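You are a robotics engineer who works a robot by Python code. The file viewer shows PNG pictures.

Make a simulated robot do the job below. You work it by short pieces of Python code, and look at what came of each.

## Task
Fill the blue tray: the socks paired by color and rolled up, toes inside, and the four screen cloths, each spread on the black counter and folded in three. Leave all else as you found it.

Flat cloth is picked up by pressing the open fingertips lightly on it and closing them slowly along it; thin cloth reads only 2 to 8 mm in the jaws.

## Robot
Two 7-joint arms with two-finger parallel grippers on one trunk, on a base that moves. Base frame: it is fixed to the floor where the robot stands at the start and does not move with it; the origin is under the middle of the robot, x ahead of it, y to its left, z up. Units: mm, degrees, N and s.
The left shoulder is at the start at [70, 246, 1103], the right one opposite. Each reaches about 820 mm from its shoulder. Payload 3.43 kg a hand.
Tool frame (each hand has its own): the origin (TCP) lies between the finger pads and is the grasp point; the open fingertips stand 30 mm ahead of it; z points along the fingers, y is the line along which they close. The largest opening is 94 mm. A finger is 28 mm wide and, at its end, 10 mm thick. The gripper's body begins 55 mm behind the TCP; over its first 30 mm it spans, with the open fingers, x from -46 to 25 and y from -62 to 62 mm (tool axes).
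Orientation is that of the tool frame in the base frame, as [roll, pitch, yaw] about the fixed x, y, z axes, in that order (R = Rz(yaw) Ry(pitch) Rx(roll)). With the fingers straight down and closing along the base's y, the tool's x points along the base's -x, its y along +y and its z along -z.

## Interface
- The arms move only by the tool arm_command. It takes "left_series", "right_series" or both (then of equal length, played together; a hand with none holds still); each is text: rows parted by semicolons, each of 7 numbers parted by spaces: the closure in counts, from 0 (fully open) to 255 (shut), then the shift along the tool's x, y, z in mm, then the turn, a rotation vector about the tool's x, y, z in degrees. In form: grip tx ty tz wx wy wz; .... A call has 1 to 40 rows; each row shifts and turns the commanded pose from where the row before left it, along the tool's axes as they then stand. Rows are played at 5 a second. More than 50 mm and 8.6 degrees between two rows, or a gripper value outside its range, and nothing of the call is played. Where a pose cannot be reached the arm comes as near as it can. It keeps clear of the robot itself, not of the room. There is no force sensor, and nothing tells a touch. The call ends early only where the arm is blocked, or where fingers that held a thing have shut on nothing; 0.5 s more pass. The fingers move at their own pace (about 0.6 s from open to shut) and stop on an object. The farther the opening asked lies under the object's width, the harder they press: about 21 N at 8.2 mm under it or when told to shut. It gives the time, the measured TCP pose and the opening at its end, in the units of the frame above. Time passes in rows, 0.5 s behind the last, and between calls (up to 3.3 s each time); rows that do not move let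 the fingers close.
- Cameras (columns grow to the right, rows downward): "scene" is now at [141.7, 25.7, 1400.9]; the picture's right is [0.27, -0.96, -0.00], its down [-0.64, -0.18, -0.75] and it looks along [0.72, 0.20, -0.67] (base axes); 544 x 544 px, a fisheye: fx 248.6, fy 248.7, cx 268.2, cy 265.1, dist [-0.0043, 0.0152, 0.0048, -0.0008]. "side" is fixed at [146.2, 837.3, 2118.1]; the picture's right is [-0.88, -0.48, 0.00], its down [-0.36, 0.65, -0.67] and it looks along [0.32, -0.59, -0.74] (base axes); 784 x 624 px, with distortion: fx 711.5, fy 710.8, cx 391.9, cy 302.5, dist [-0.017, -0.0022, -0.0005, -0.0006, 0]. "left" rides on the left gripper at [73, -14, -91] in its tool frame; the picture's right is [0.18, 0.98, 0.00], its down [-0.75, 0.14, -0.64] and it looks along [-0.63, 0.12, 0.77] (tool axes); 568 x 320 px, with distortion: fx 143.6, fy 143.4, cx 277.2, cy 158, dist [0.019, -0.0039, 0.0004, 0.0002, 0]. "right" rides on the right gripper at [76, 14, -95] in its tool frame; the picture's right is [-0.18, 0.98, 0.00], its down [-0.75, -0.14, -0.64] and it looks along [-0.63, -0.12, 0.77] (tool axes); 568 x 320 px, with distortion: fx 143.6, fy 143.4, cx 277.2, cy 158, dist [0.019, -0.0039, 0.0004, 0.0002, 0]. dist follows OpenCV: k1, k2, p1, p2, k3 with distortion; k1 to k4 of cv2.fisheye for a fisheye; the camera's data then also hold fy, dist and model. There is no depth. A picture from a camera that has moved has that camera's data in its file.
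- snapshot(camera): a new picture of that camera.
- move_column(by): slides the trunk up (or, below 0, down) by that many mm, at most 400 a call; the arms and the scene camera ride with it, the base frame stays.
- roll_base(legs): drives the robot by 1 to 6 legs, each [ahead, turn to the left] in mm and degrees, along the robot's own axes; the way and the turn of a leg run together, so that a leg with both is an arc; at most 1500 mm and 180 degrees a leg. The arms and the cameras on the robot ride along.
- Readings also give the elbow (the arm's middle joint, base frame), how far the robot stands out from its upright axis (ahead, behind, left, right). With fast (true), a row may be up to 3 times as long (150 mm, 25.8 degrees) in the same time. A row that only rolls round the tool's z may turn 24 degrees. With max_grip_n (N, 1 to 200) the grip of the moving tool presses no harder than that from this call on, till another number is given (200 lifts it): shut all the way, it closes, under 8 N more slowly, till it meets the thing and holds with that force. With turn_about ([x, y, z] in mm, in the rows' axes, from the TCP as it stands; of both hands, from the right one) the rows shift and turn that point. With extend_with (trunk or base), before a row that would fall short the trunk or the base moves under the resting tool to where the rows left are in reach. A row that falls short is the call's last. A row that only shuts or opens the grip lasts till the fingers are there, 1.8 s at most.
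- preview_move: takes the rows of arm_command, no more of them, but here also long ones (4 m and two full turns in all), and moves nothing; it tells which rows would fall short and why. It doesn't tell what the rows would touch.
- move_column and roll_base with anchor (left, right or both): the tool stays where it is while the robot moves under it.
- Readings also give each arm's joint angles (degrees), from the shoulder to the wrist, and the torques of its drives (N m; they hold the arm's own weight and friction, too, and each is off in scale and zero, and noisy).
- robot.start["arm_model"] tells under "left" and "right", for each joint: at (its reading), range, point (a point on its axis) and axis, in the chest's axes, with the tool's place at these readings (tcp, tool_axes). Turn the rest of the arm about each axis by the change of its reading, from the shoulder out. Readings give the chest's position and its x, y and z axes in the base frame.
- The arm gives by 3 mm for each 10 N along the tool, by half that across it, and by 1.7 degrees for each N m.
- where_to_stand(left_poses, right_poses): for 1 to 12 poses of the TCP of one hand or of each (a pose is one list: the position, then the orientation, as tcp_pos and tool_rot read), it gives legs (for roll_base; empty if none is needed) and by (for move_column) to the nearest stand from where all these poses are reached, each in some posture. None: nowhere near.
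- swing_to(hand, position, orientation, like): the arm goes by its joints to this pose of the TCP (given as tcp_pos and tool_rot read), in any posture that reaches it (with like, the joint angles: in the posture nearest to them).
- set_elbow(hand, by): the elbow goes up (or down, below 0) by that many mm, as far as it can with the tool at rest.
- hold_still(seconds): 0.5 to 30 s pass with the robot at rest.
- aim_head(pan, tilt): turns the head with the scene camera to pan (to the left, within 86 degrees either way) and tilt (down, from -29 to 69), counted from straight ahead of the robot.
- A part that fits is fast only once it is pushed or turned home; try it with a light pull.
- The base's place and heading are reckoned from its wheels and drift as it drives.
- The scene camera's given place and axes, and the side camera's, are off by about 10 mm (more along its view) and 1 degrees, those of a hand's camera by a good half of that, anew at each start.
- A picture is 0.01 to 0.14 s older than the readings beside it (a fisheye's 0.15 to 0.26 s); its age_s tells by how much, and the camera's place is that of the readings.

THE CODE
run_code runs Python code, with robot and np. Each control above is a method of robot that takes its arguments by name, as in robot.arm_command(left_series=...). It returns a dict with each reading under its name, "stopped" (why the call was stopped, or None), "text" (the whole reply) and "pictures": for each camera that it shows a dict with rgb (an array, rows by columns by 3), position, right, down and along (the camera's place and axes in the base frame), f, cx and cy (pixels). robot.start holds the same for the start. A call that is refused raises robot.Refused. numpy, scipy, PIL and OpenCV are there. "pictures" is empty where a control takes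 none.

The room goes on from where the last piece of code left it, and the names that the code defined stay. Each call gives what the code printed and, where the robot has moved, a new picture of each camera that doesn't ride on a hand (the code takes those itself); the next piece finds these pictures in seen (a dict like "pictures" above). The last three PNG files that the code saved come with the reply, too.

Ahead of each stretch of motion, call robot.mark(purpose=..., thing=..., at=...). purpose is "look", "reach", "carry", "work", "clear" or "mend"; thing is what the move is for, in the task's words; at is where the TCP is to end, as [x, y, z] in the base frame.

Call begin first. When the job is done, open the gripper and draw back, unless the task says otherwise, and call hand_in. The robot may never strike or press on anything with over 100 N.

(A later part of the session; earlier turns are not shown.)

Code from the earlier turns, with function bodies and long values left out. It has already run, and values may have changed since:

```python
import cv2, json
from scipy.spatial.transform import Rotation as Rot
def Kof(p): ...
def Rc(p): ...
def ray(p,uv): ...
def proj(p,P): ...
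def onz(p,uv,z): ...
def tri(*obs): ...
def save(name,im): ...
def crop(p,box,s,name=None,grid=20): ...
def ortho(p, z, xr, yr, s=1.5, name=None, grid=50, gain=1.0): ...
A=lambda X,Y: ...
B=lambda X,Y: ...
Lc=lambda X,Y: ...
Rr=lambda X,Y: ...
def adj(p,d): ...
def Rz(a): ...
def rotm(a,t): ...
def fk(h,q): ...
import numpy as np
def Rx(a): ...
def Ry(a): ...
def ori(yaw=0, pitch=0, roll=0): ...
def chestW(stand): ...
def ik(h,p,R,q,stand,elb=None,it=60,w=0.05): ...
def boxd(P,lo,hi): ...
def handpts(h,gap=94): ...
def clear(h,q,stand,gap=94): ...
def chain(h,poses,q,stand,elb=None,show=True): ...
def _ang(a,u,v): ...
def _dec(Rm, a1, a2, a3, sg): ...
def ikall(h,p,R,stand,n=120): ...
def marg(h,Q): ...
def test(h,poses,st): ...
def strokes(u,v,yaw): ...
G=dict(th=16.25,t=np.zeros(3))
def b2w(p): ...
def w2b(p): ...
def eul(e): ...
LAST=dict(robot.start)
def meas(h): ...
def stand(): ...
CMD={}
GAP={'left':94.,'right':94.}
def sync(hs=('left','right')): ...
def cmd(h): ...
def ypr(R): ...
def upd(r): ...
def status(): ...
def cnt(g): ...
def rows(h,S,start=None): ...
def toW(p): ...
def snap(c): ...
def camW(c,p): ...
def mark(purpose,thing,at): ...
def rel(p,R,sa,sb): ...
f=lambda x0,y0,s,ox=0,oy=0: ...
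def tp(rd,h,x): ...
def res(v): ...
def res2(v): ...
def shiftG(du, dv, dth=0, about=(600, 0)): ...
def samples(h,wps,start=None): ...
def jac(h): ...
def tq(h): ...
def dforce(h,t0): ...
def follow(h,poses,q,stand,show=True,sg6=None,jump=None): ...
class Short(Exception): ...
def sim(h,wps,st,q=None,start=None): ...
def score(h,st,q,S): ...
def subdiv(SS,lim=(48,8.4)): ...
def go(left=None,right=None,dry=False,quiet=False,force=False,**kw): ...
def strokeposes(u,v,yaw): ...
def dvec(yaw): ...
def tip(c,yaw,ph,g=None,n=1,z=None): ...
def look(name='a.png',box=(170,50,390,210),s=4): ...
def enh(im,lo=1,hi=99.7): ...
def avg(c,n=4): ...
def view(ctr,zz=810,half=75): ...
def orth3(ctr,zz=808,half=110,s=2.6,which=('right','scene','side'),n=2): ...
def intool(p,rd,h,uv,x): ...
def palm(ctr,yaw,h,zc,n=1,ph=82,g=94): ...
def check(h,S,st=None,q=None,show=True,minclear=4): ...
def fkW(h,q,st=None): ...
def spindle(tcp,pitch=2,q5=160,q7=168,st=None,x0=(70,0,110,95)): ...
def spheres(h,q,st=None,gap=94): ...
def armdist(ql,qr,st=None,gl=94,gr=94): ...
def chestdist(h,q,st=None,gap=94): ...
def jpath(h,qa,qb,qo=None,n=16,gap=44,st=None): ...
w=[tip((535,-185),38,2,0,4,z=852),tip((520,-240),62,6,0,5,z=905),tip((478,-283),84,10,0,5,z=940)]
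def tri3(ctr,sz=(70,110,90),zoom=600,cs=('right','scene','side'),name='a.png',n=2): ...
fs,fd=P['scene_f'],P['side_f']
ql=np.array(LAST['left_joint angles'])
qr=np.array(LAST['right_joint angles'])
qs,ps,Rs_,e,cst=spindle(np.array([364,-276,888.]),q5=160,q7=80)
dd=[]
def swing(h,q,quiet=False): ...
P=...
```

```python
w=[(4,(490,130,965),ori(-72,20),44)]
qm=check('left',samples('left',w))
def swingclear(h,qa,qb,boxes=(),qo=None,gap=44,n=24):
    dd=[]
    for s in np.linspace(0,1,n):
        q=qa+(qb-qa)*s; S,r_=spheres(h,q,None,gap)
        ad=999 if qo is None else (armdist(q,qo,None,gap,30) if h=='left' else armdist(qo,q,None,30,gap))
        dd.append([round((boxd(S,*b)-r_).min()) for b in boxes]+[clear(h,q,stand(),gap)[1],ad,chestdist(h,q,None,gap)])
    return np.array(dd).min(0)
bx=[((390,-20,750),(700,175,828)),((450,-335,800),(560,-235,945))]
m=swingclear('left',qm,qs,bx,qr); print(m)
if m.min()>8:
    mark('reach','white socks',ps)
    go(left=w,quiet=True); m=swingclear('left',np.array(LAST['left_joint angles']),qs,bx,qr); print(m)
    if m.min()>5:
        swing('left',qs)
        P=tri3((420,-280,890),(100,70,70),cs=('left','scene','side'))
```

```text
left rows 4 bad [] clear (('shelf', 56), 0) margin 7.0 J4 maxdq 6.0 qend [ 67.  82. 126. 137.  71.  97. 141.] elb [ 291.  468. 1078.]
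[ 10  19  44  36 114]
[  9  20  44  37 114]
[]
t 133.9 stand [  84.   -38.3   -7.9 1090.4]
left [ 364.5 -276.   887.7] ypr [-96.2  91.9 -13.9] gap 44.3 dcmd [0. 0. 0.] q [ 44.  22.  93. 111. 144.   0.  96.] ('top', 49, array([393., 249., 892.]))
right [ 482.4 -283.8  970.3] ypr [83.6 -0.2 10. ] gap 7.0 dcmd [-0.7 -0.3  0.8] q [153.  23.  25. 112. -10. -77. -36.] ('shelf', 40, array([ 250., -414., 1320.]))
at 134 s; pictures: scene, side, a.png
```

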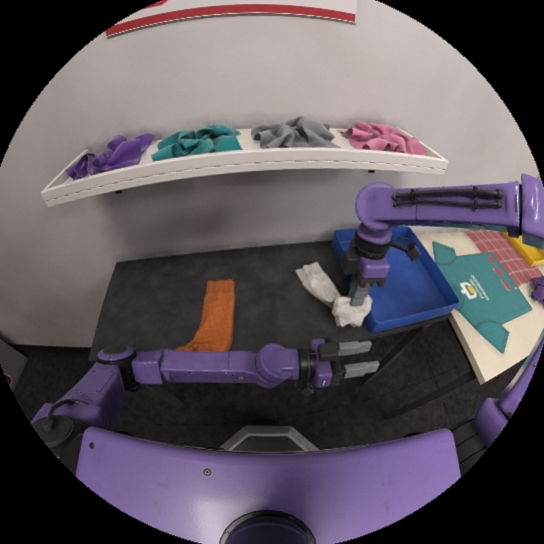

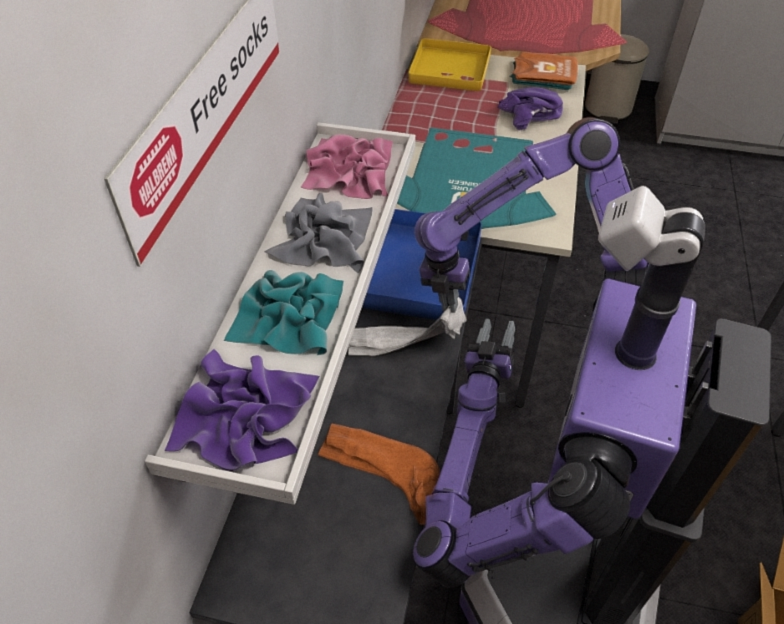

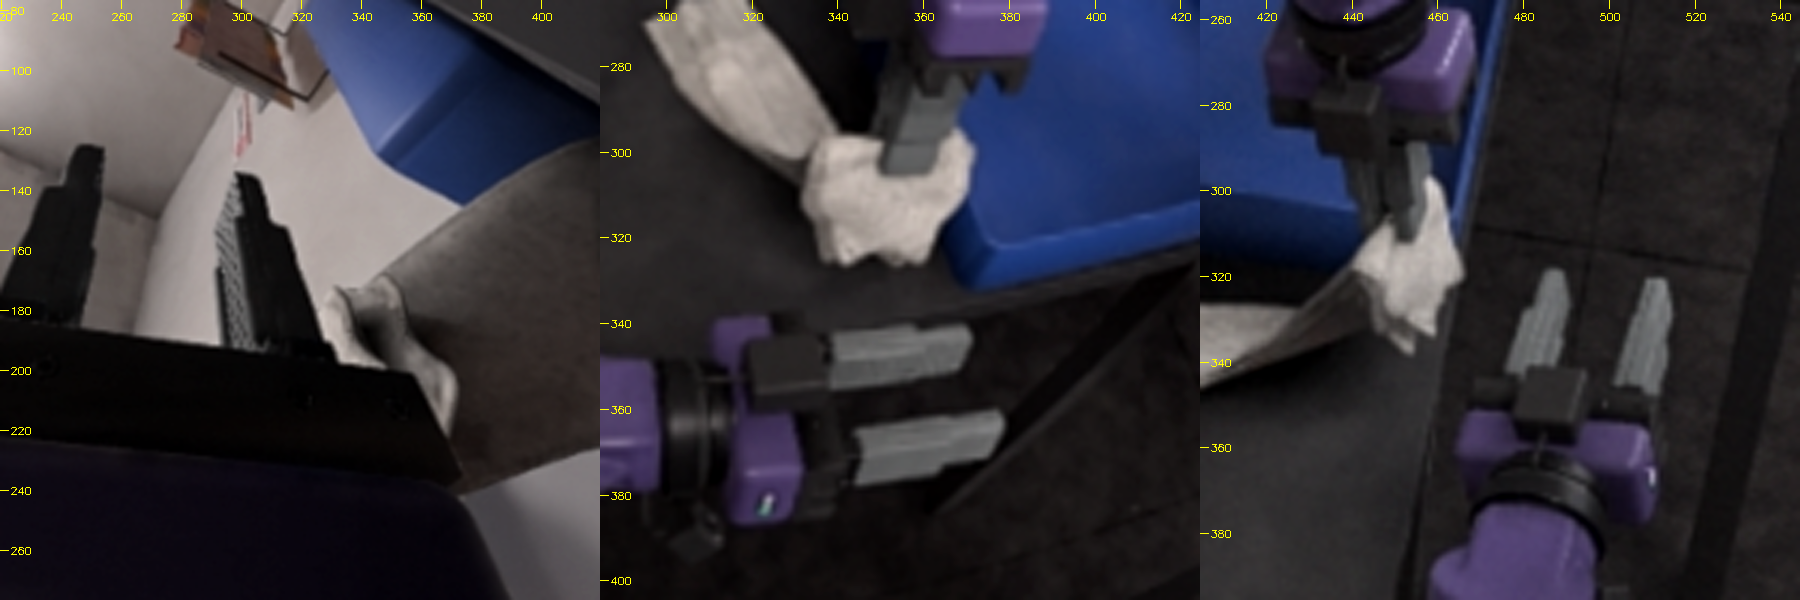

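```python
def grip(h,g,n=1,**kw):
    r=upd(robot.arm_command(**{h+'_series':'; '.join(['%d 0 0 0 0 0 0'%cnt(g)]*n)},**kw)); GAP[h]=g; return r
def go2(h,wps,og):   # move hand h; other hand only sets its opening
    S=subdiv({h:samples(h,wps)})[h]
    if check(h,S,show=False) is None: check(h,S); raise Short('check')
    oh='left' if h=='right' else 'right'
    r=upd(robot.arm_command(**{h+'_series':rows(h,S)[0],oh+'_series':'; '.join(['%d 0 0 0 0 0 0'%cnt(og)]*len(S))}))
    GAP[oh]=og; GAP[h]=S[-1][2]; CMD[h]=(w2b(S[-1][0]),Rz(G['th'])@S[-1][1])
    if r.get('stopped') or 'out of reach' in r['text']: print(r['text']); sync(); raise Short('early')
    status(); return r
w=[tip((430,-282),84,11,0,4,z=972),tip((378,-281),84,12,0,4,z=980)]
qq=check('right',samples('right',w+[tip((378,-281),84,12,0,3,z=940)])); print(armdist(np.array(LAST['left_joint angles']),qq,None,64,8))
mark('carry','white socks',tip((378,-281),84,12,z=942)[1])
go2('right',w,64)
P=tri3((375,-280,900),(70,50,50),cs=('left','scene','side'))
```

```text
right rows 11 bad [] clear (('shelf', 45), 0) margin 7.0 J1 maxdq 6.0 qend [155.  48.  34. 132. -22. -89. -12.] elb [ 199. -508. 1268.]
45
t 136.0 stand [  83.9  -38.7   -7.9 1090.7]
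left [ 364.  -276.3  887.5] ypr [-96.2  91.9 -13.9] gap 64.3 dcmd [-0.5 -0.3 -0.2] q [ 44.  22.  93. 111. 144.   0.  96.] ('top', 50, array([393., 248., 892.]))
right [ 383.7 -282.  1010.2] ypr [83.8  0.1 11.8] gap 7.0 dcmd [-0.5 -0.3  0.9] q [168.  40.  28. 130. -10. -89. -20.] ('shelf', 130, array([ 169., -475., 1312.]))
at 136 s; pictures: scene, side, a.png
```

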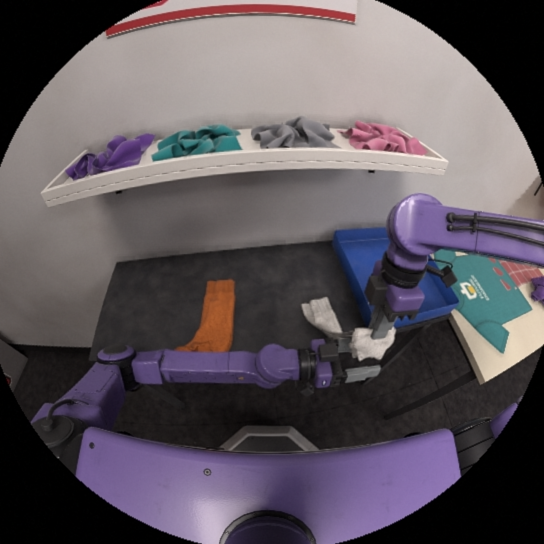

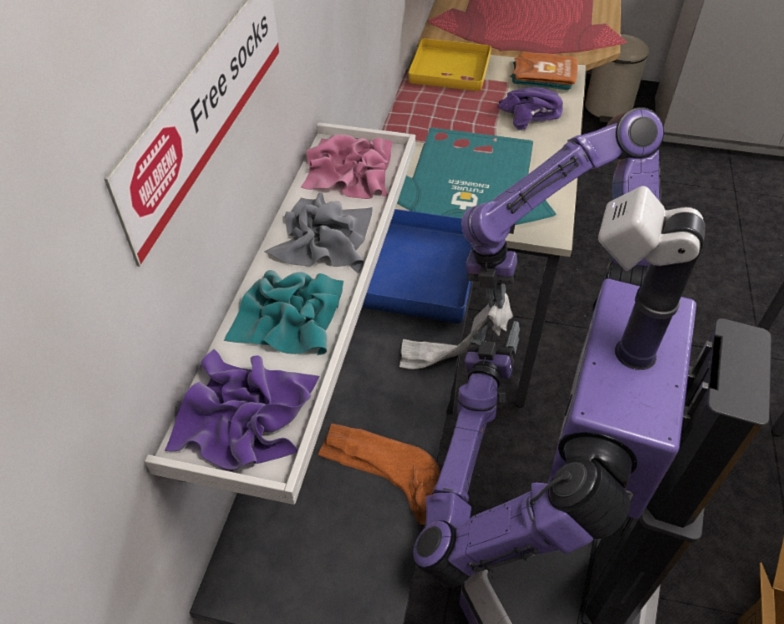

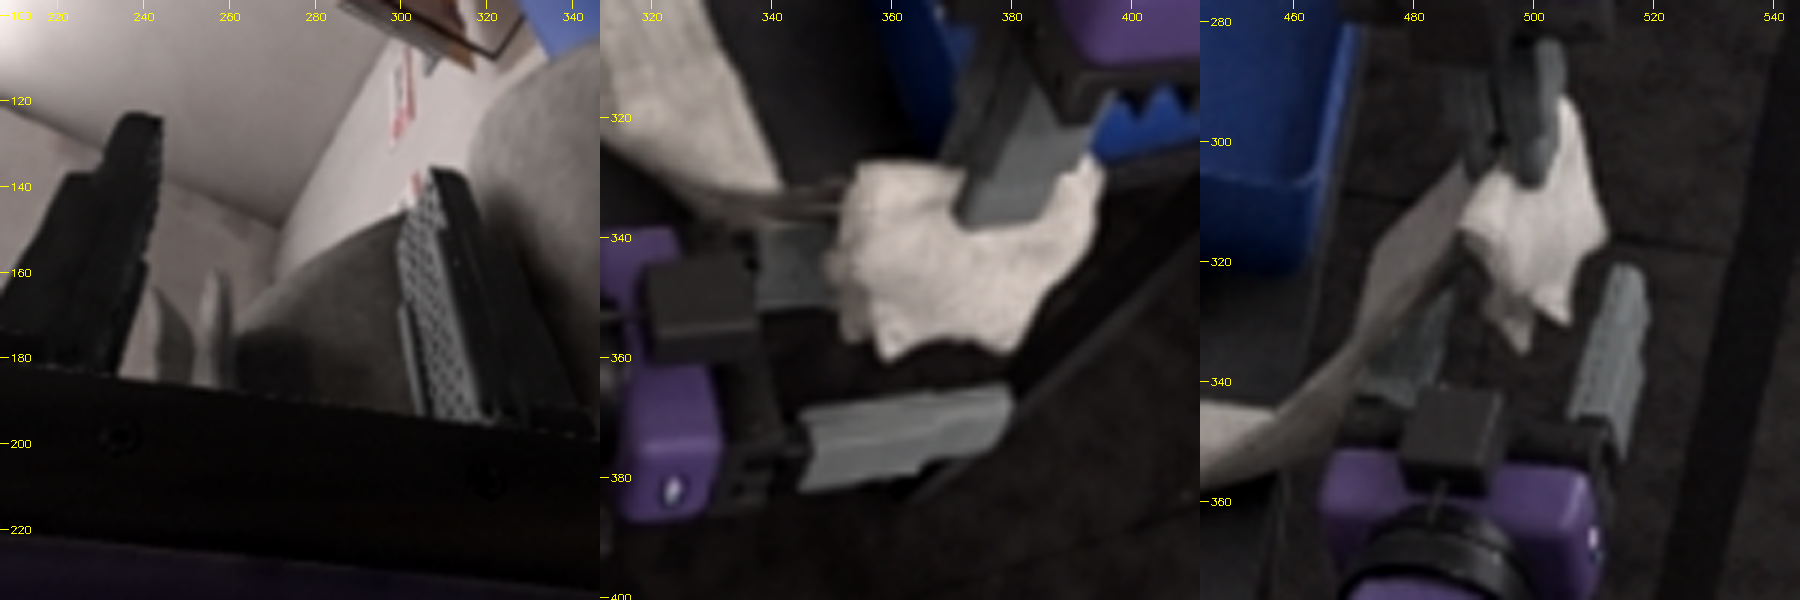

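```python
fl,fs,fd=P['left_f'],P['scene_f'],P['side_f']
pL,RL=meas('left')
for n,o_ in{'topL':[('scene',fs(890,360)),('side',fd(1567,325))],'lowL':[('scene',fs(852,342)),('side',fd(1522,352))],'topR':[('scene',fs(1012,352)),('left',fl(148,287))],'lowR':[('scene',fs(1000,345)),('left',fl(215,270))]}.items():
    X,e_=tri(*[(P[a_],b_) for a_,b_ in o_]); print(n,X,e_,'tool',(RL.T@(X-pL)).round())
```

```text
topL [ 351.8 -258.7  919.5] [0.5, 0.5] tool [-28. -21. -15.]
lowL [ 365.8 -253.7  905.4] [1.0, 1.0] tool [-18.  -5. -22.]
topR [ 339.9 -295.7  931.9] [0.5, 0.5] tool [-37. -32.  23.]
lowR [ 351.  -299.1  918. ] [3.2, 3.2] tool [-26. -17.  25.]
at 136 s; pictures: none, as the robot has not moved
```

```python
go2('right',[tip((393,-282),84,12,0,2,z=974),tip((386,-283),84,12,0,4,z=930)],64)
P=tri3((365,-280,890),(70,50,50),cs=('left','scene','side'))
```

```text
t 138.0 stand [  84.   -38.4   -7.9 1090.1]
left [ 364.2 -276.1  887.4] ypr [-96.2  91.9 -13.9] gap 64.3 dcmd [-0.3 -0.1 -0.3] q [ 44.  22.  93. 111. 144.   0.  96.] ('top', 49, array([394., 249., 892.]))
right [ 391.  -283.6  960.3] ypr [83.8  0.1 12. ] gap 7.0 dcmd [-1.2  0.   1. ] q [156.  44.  31. 131. -23. -85. -16.] ('trayN', 111, array([ 203., -497., 1279.]))
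at 138 s; pictures: scene, side, a.png
```

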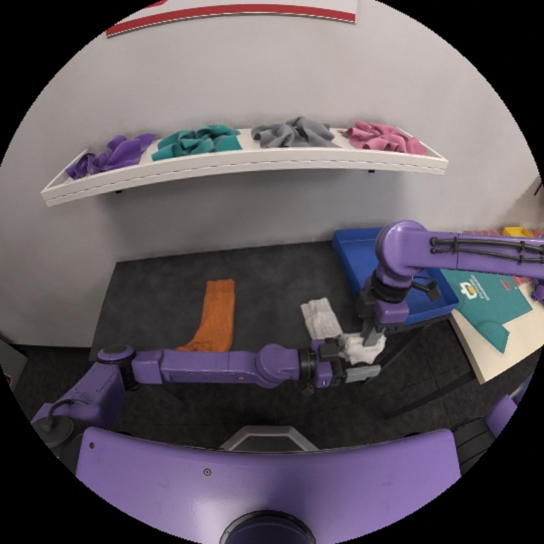

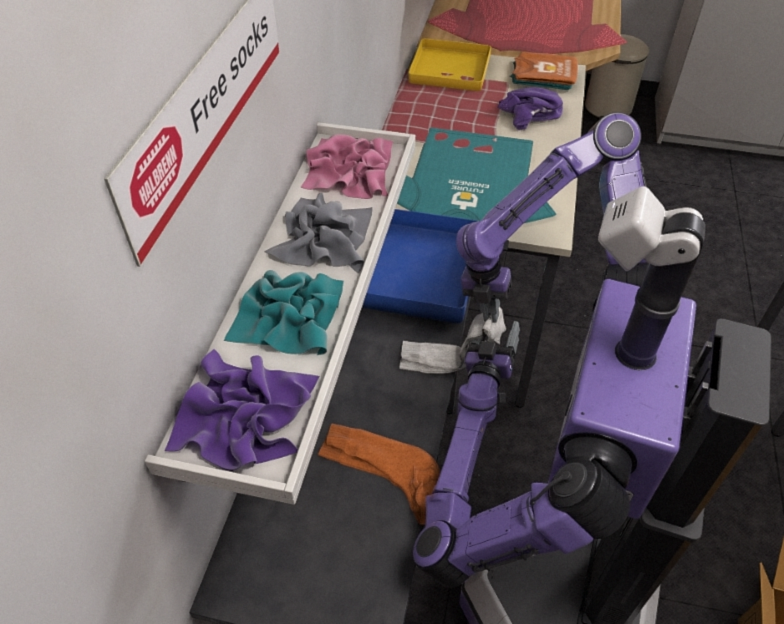

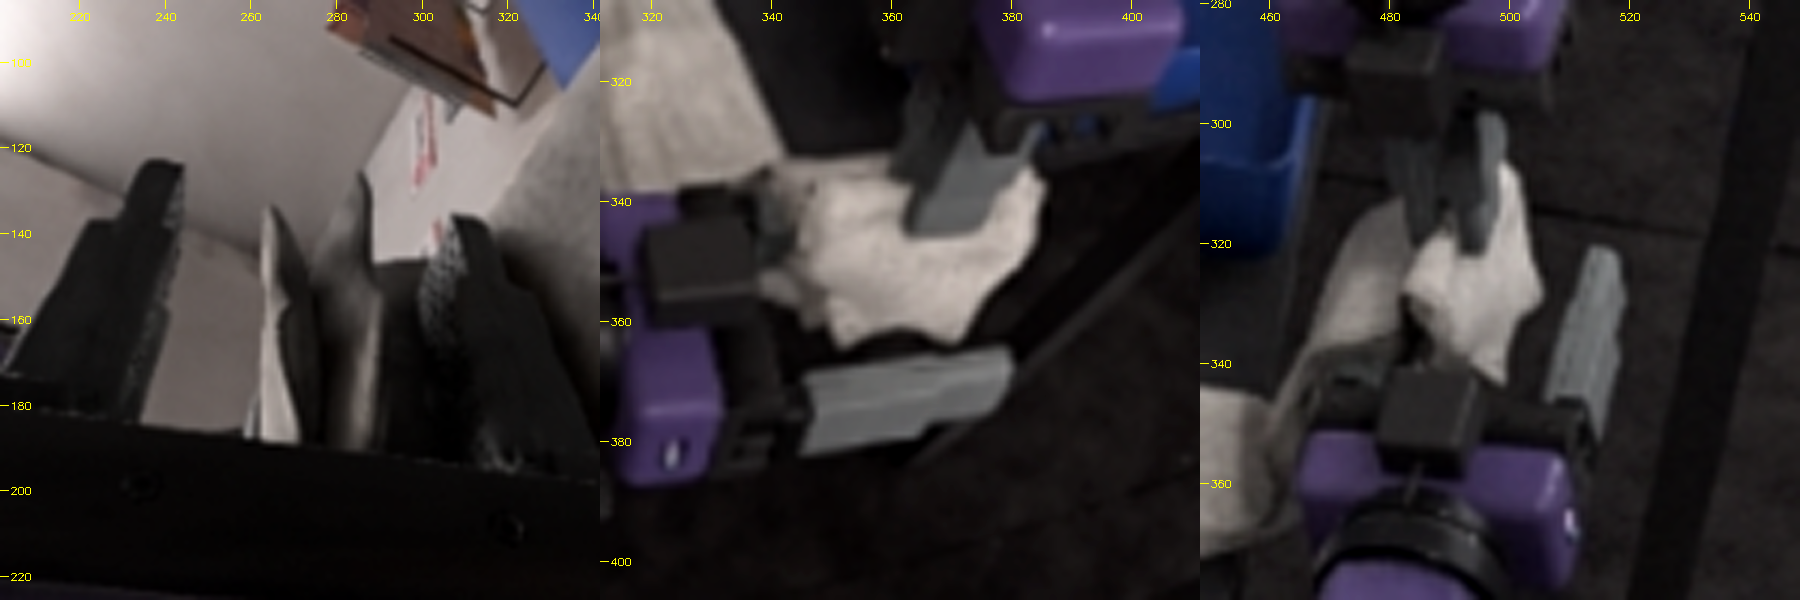

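```python
grip('left',0); print(LAST['left_finger_gap'])
if LAST['left_finger_gap']>2.5:
    mark('clear','white socks',tip((440,-345),84,12,z=985)[1])
    go2('right',[tip((387,-283),84,12,28,2,z=934),tip((400,-295),84,12,40,3,z=970),tip((440,-350),84,10,60,3,z=985)],0)
P=tri3((385,-280,880),(90,50,50),cs=('right','scene','side'))
```

```text
8.1
t 141.3 stand [  84.   -38.4   -7.9 1090.1]
left [ 363.6 -276.1  887.7] ypr [-96.2  91.9 -14. ] gap 8.1 dcmd [-0.9 -0.2  0. ] q [ 45.  22.  93. 112. 144.   0.  96.] ('top', 50, array([394., 248., 892.]))
right [ 444.2 -350.4 1014.9] ypr [83.8 -0.  10. ] gap 59.9 dcmd [-1.   0.1  0.4] q [ 157.   50.   31.  117.  -18. -102.  -20.] ('shelf', 75, array([ 189., -515., 1264.]))
at 141 s; pictures: scene, side, a.png
```

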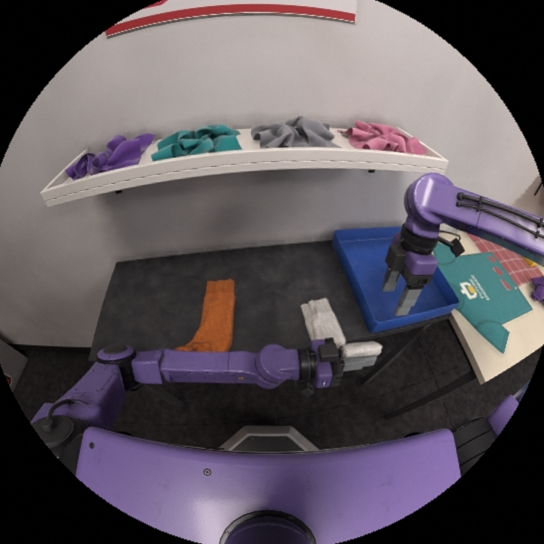

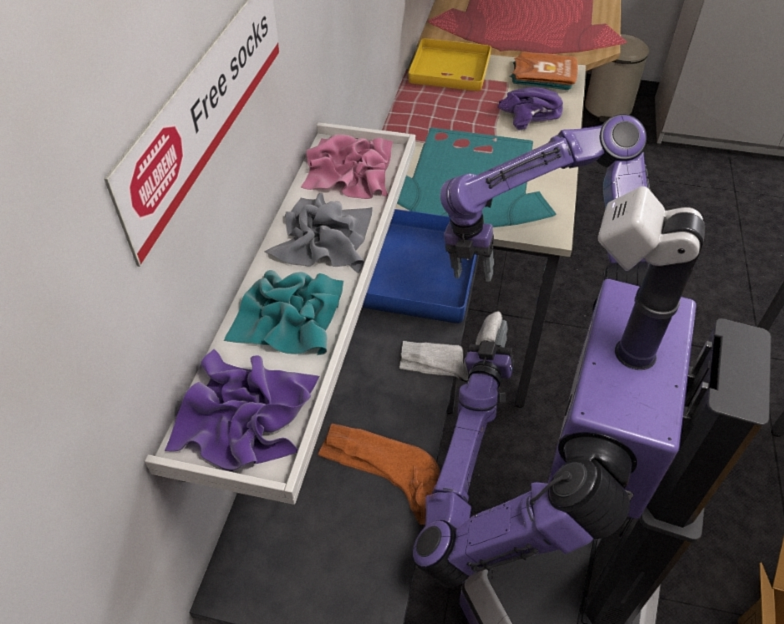

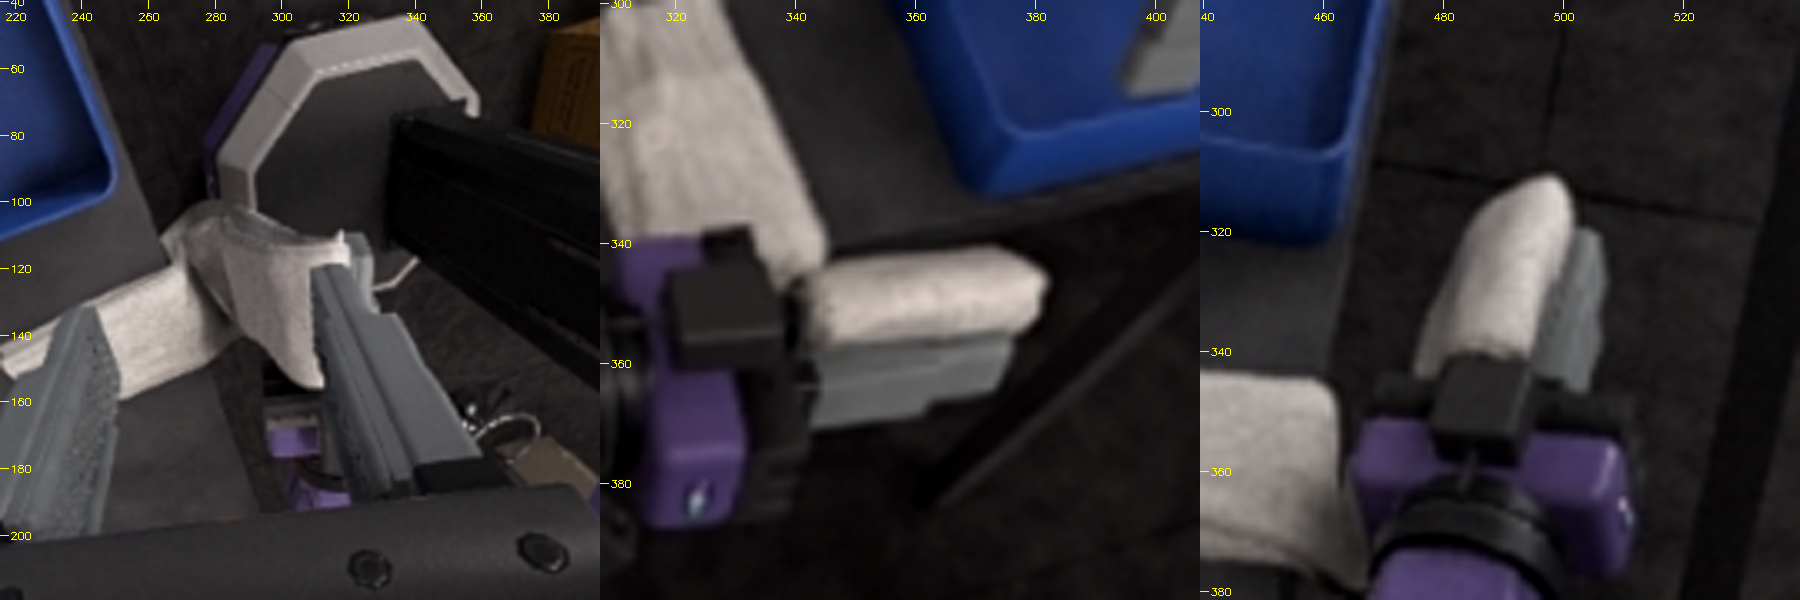

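```python
save('a.png',np.hstack([enh(ortho(P[x],803,(330,640),(-380,-130),2.3,grid=20)) for x in('right','scene','side')]))
r=robot.preview_move(left_series='; '.join(['255 0 0 0 0 0 20']*27)); print(r['text'])
print([l for l in LAST['text'].split('\n') if 'allow' in l])
```

```text
every row is in reach
["left joints allow a turn about the tool's z of: [360.0, -90.0]", "right joints allow a turn about the tool's z of: [220.0, -210.0]"]
at 141 s; pictures: scene, side, a.png
```

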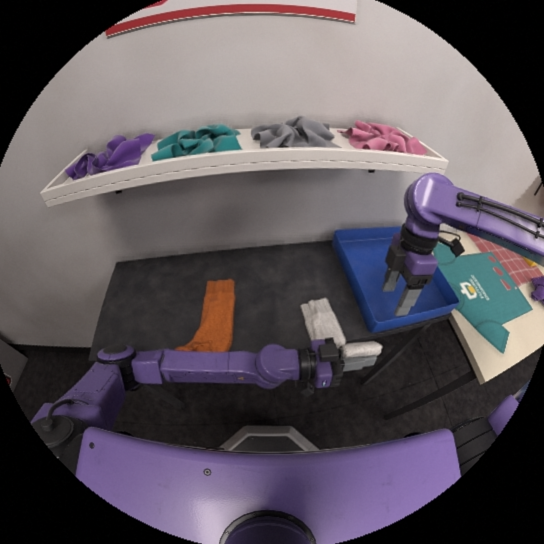

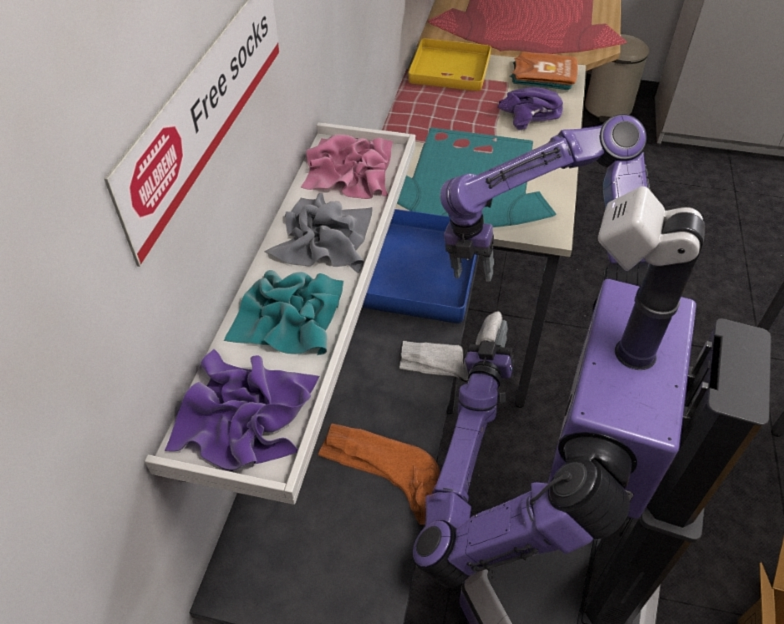

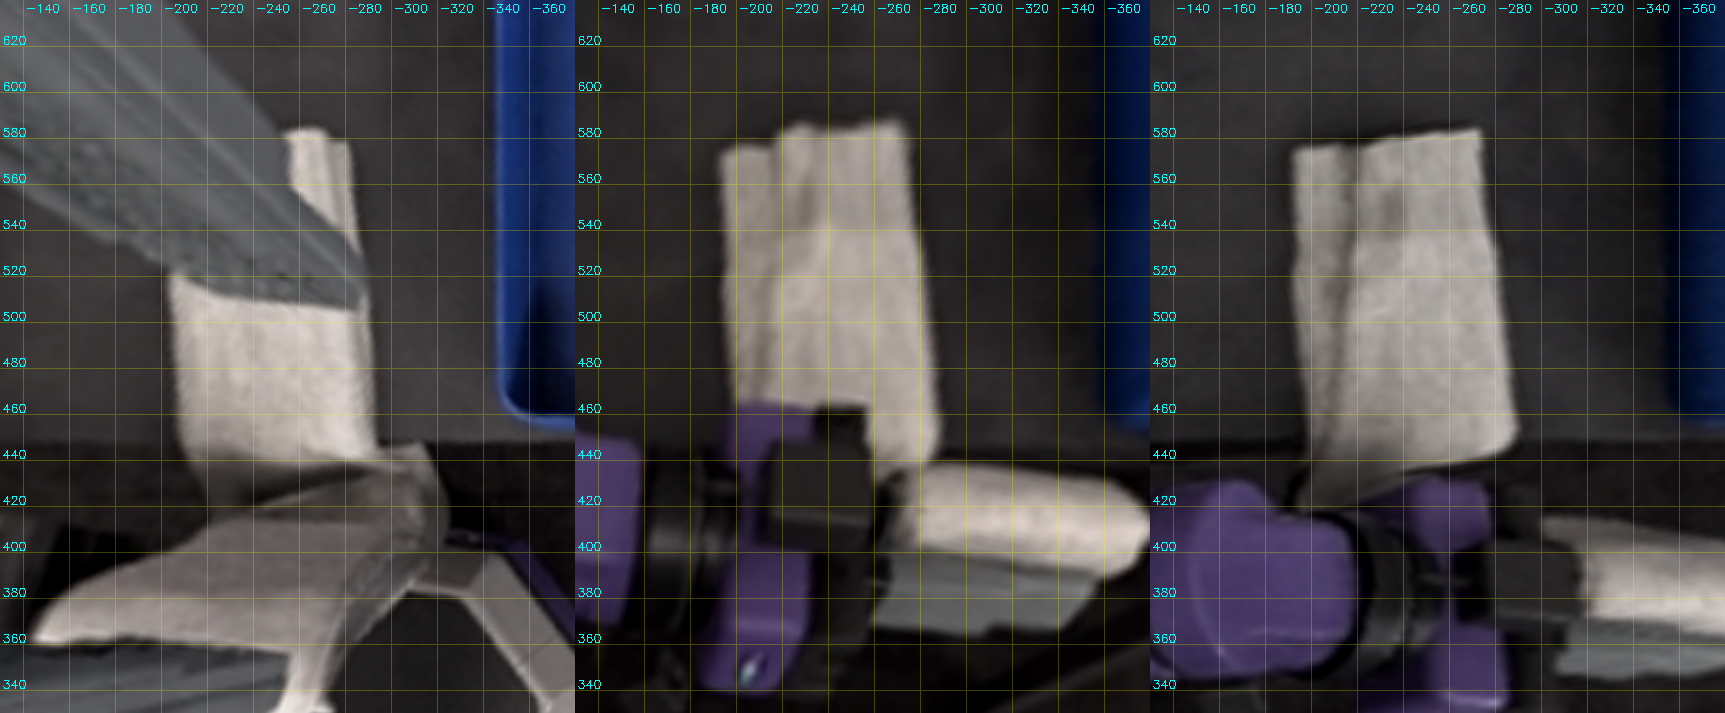

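```python
ql=np.array(LAST['left_joint angles']); qr=np.array(LAST['right_joint angles'])
qs2,ps,Rs_,e,cst=spindle(np.array([366,-218,886.]),q5=ql[4]-45,q7=ql[6]-45,x0=ql[:4]); print(qs2.round(1),Rs_.round(2),e.round())
m=swingclear('left',ql,qs2,bx[:1],qr,8); print(m); m2=swingclear('left',qs2,np.r_[qs2[:4],-160,0,-168],bx[:1],qr,8,40); print(m2)
if min(m.min(),m2.min())>5:
    mark('work','white socks',ps)
    swing('left',qs2)
    P=tri3((385,-235,860),(90,50,50),cs=('right','scene','side'))
```

```text
[ 38.2  33.4  96.7 121.3  98.8   0.   50.7] [[ 0.95  0.31 -0.04]
 [-0.05  0.02 -1.  ]
 [-0.3   0.95  0.03]] [367. 307. 890.]
[ -3  14 104  98]
[ -3  14 132  63]
at 141 s; pictures: none, as the robot has not moved
```

```python
qs2,ps,Rs_,e,cst=spindle(np.array([364,-218,896.]),q5=ql[4]-45,q7=ql[6]-45,x0=ql[:4])
m=swingclear('left',ql,qs2,bx[:1],qr,8); print(m); m2=swingclear('left',qs2,np.r_[qs2[:4],-160,0,-168],bx[:1],qr,8,40); print(m2)
if min(m.min(),m2.min())>2:
    mark('work','white socks',ps)
    swing('left',qs2)
    P=tri3((385,-235,860),(90,50,50),cs=('right','scene','side'))
```

```text
[  5  19 104 100]
[  6  24 126  60]
[]
t 143.9 stand [  84.   -38.5   -7.9 1090.3]
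left [ 364.4 -217.6  896.3] ypr [-86.3  97.7  74.7] gap 8.1 dcmd [0. 0. 0.] q [ 69.  31.  71. 122. 103. -24.  73.] ('top', 31, array([444., 286., 987.]))
right [ 444.1 -351.4 1015. ] ypr [83.7 -0.1  9.9] gap 59.9 dcmd [-1.1 -0.8  0.5] q [ 158.   50.   31.  117.  -18. -102.  -20.] ('shelf', 76, array([ 188., -516., 1264.]))
at 146 s; pictures: scene, side, a.png
```

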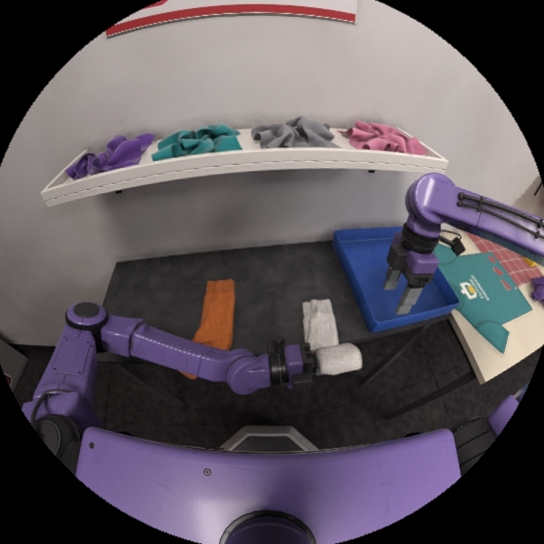

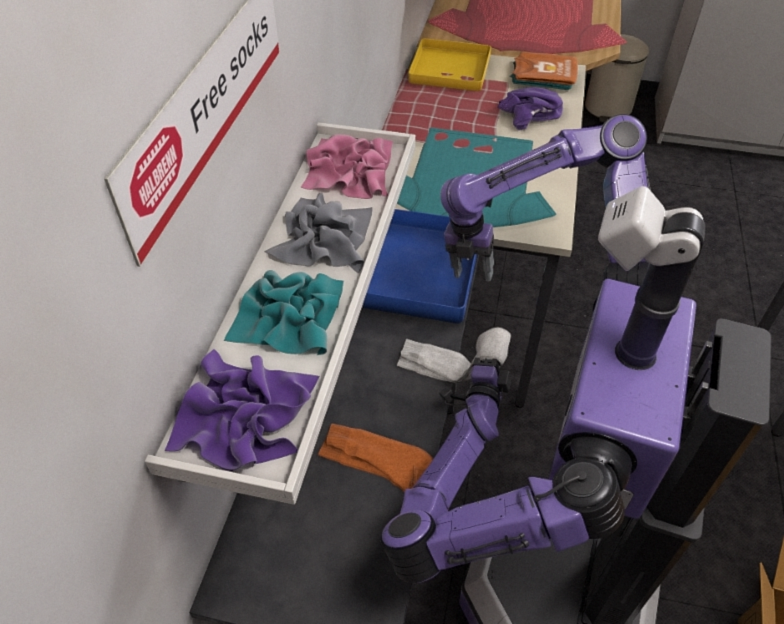

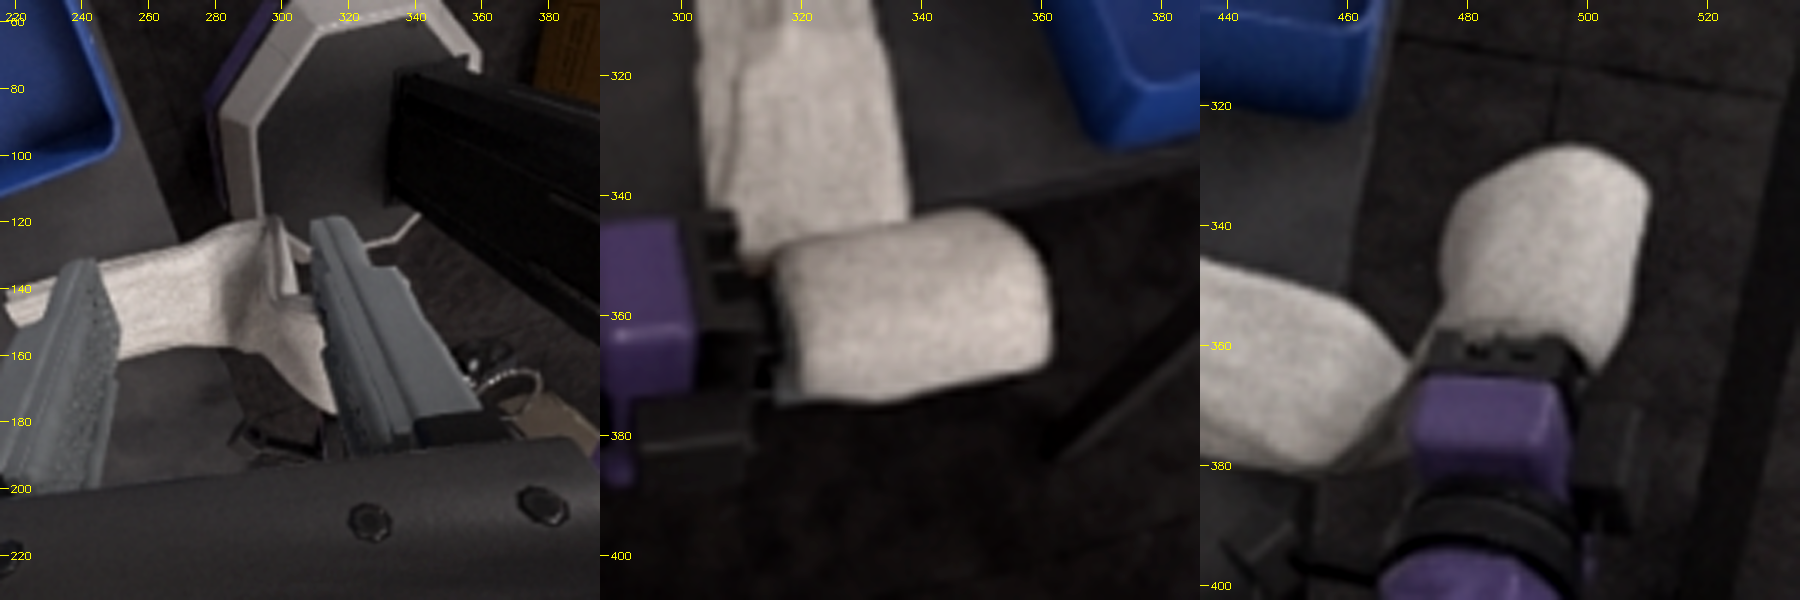

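```python
pL,RL=meas('left'); Q,E=ikall('left',pL,RL,stand(),720); i=np.abs(Q[:,5]).argmin(); print(Q[i].round(1),E[i].round())
ez=b2w(LAST['left_elbow'])[2]
r=upd(robot.set_elbow(hand='left',by=float(E[i][2]-ez))); sync(('left',)); status()
print([l for l in LAST['text'].split('\n') if 'allow' in l])
def spin(deg,step=15,h='left',g=0):
    n=int(np.ceil(abs(deg)/step)); r=upd(robot.arm_command(**{h+'_series':'; '.join(['%d 0 0 0 0 0 %.3f'%(cnt(g),deg/n)]*n)}))
    sync((h,)); print([l for l in r['text'].split('\n') if 'allow' in l or 'reach' in l or 'stop' in l]); status()
q=np.array(LAST['left_joint angles'])
if abs(q[5])<6:
    spin(120)
    P=tri3((385,-235,860),(90,50,50),cs=('right','scene','side'))
```

```text
[ 41.5  33.8  95.4 122.2  -4.5  -0.2 154.2] [377. 307. 900.]
t 147.2 stand [  84.   -38.5   -7.9 1090.1]
left [ 363.5 -218.3  896. ] ypr [-86.3  97.6  74.6] gap 8.1 dcmd [0. 0. 0.] q [ 43.  34.  94. 122.  91.  -1.  60.] ('top', 31, array([380., 307., 902.]))
right [ 444.  -351.3 1014.8] ypr [83.7 -0.1  9.9] gap 59.9 dcmd [-1.2 -0.8  0.3] q [ 158.   50.   31.  117.  -18. -102.  -20.] ('shelf', 76, array([ 188., -516., 1263.]))
[]
["left joints allow a turn about the tool's z of: [170.0, -300.0]"]
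t 149.6 stand [  84.   -38.4   -7.9 1090.5]
left [ 364.2 -218.2  895.7] ypr [ 86.8 -92.2 -14.7] gap 8.1 dcmd [0. 0. 0.] q [ 66.  32.  73. 122. 101. -22. -48.] ('top', 60, array([438., 289., 977.]))
right [ 444.  -351.2 1014.8] ypr [83.7 -0.1  9.9] gap 59.9 dcmd [-1.2 -0.7  0.3] q [ 158.   50.   31.  117.  -18. -102.  -20.] ('shelf', 76, array([ 188., -515., 1264.]))
at 152 s; pictures: scene, side, a.png
```

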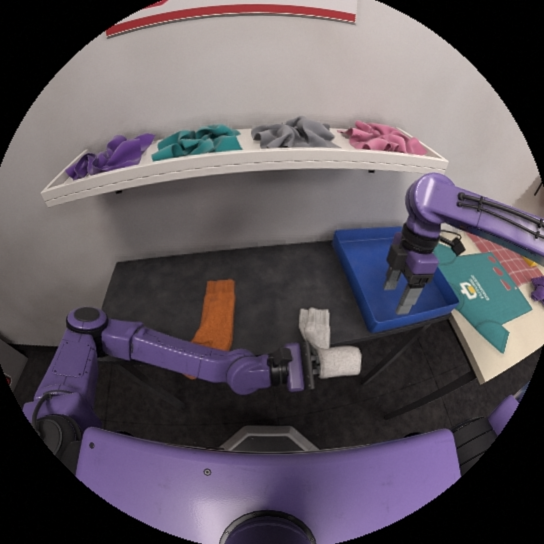

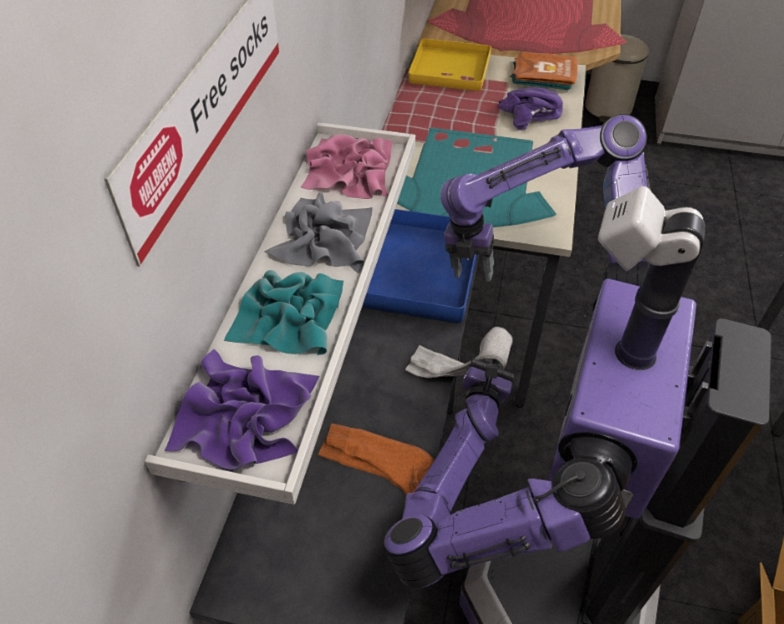

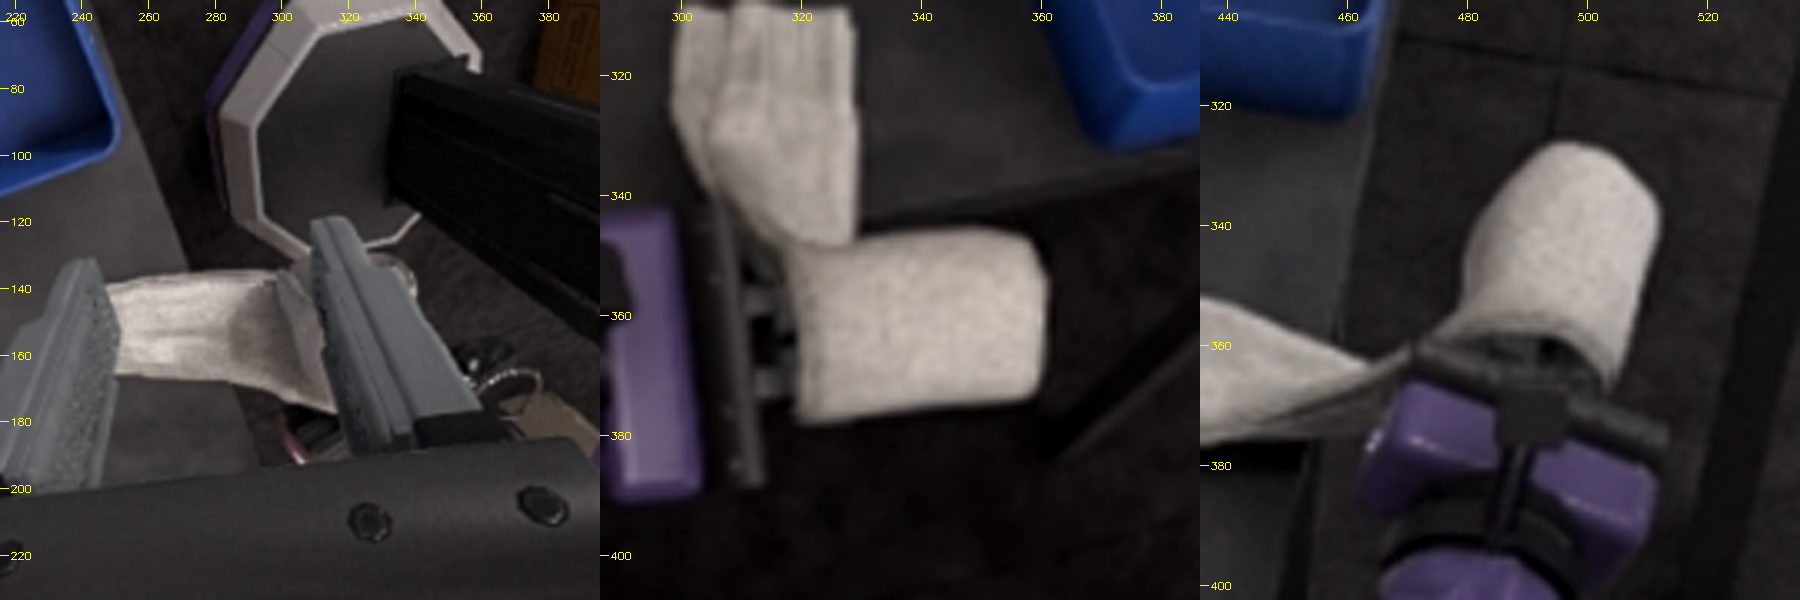

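```python
import inspect
print(status())
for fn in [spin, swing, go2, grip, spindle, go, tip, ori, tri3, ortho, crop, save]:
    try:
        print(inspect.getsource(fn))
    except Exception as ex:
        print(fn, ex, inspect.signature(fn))
```

```text
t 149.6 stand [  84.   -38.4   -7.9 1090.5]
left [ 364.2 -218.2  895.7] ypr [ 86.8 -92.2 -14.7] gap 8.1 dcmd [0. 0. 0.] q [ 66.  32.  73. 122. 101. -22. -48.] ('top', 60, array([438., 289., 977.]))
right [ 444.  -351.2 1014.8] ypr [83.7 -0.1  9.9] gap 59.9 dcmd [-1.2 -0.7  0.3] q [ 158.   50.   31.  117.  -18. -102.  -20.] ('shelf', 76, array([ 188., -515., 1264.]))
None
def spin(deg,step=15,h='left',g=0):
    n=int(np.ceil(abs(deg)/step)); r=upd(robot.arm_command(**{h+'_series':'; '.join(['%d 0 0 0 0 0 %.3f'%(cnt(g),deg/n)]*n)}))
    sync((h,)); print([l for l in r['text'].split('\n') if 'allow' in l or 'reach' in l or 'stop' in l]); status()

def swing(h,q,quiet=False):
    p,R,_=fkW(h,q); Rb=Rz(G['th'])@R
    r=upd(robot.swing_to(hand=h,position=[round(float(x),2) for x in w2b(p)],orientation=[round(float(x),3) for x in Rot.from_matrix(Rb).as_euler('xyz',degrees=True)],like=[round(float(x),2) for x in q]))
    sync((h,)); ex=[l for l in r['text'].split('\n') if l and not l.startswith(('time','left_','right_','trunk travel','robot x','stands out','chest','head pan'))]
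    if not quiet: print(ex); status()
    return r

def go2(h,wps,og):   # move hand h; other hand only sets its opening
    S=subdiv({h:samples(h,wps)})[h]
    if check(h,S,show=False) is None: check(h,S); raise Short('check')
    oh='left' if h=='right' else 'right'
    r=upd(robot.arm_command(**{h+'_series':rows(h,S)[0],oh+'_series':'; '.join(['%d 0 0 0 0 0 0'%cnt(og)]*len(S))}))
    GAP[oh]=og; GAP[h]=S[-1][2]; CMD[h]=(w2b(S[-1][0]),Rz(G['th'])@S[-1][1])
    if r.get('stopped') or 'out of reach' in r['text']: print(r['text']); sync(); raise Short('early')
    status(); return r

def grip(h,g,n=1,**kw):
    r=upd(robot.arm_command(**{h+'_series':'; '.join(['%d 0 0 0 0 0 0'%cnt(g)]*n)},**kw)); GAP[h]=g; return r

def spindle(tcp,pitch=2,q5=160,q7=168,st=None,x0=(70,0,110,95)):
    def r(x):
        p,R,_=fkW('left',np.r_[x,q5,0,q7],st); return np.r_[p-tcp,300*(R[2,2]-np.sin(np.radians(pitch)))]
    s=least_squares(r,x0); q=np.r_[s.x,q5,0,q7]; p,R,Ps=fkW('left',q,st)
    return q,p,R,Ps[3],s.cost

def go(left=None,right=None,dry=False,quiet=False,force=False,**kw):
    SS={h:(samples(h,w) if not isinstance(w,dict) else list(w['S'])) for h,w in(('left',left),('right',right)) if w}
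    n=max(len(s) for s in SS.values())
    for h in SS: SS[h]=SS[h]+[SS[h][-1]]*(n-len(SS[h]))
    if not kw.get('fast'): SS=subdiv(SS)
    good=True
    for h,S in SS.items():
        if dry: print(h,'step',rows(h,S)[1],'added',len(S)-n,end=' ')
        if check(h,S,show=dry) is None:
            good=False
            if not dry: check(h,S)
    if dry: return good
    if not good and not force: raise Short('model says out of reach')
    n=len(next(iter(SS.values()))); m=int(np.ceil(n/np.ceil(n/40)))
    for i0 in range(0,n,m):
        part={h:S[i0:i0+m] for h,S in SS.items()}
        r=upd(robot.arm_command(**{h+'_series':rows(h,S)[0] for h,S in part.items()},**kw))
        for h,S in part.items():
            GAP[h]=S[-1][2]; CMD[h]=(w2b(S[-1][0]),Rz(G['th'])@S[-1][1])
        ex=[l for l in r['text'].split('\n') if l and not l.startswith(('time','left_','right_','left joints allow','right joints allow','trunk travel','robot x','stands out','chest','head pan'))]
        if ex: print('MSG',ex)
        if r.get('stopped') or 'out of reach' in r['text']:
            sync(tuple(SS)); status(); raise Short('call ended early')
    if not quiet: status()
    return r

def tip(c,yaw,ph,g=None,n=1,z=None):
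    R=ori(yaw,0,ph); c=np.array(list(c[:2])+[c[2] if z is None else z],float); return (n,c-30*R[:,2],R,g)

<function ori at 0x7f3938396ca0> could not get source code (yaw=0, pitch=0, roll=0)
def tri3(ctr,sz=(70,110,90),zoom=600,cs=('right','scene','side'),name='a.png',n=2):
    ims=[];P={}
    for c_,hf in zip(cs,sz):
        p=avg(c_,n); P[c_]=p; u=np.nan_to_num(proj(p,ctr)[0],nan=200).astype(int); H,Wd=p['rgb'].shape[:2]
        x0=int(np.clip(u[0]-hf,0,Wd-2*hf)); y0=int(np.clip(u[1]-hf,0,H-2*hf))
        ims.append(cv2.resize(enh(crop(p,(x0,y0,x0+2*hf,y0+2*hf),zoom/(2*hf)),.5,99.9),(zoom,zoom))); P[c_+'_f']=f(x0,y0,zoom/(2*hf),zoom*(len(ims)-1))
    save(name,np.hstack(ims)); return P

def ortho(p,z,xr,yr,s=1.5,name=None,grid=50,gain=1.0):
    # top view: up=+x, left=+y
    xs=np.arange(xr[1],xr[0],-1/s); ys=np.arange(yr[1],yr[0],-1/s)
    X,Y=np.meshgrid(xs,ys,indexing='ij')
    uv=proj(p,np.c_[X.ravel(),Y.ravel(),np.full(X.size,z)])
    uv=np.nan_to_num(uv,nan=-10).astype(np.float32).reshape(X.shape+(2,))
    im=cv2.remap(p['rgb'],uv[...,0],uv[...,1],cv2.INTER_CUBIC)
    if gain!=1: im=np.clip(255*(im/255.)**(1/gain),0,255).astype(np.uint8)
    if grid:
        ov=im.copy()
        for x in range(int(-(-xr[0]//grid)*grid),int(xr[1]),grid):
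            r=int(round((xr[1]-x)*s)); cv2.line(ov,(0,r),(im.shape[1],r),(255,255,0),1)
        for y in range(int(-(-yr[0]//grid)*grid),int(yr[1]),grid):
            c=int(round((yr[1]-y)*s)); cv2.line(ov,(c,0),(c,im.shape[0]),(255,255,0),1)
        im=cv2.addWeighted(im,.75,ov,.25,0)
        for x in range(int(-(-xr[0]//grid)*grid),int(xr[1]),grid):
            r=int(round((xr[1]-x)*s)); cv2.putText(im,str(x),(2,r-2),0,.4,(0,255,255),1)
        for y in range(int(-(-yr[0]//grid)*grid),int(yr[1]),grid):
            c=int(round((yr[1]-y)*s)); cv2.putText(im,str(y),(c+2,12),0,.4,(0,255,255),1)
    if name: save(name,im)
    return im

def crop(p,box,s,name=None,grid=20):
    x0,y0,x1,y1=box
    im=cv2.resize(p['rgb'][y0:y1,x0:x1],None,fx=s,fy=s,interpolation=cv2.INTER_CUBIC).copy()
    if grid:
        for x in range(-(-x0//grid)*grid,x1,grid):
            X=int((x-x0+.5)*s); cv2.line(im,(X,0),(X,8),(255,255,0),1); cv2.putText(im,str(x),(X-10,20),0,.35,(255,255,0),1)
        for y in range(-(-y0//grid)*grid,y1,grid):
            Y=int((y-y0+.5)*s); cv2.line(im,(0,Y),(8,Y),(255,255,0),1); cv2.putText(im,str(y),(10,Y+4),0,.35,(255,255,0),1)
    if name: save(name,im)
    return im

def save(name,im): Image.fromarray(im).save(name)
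at 152 s; pictures: none, as the robot has not moved
```

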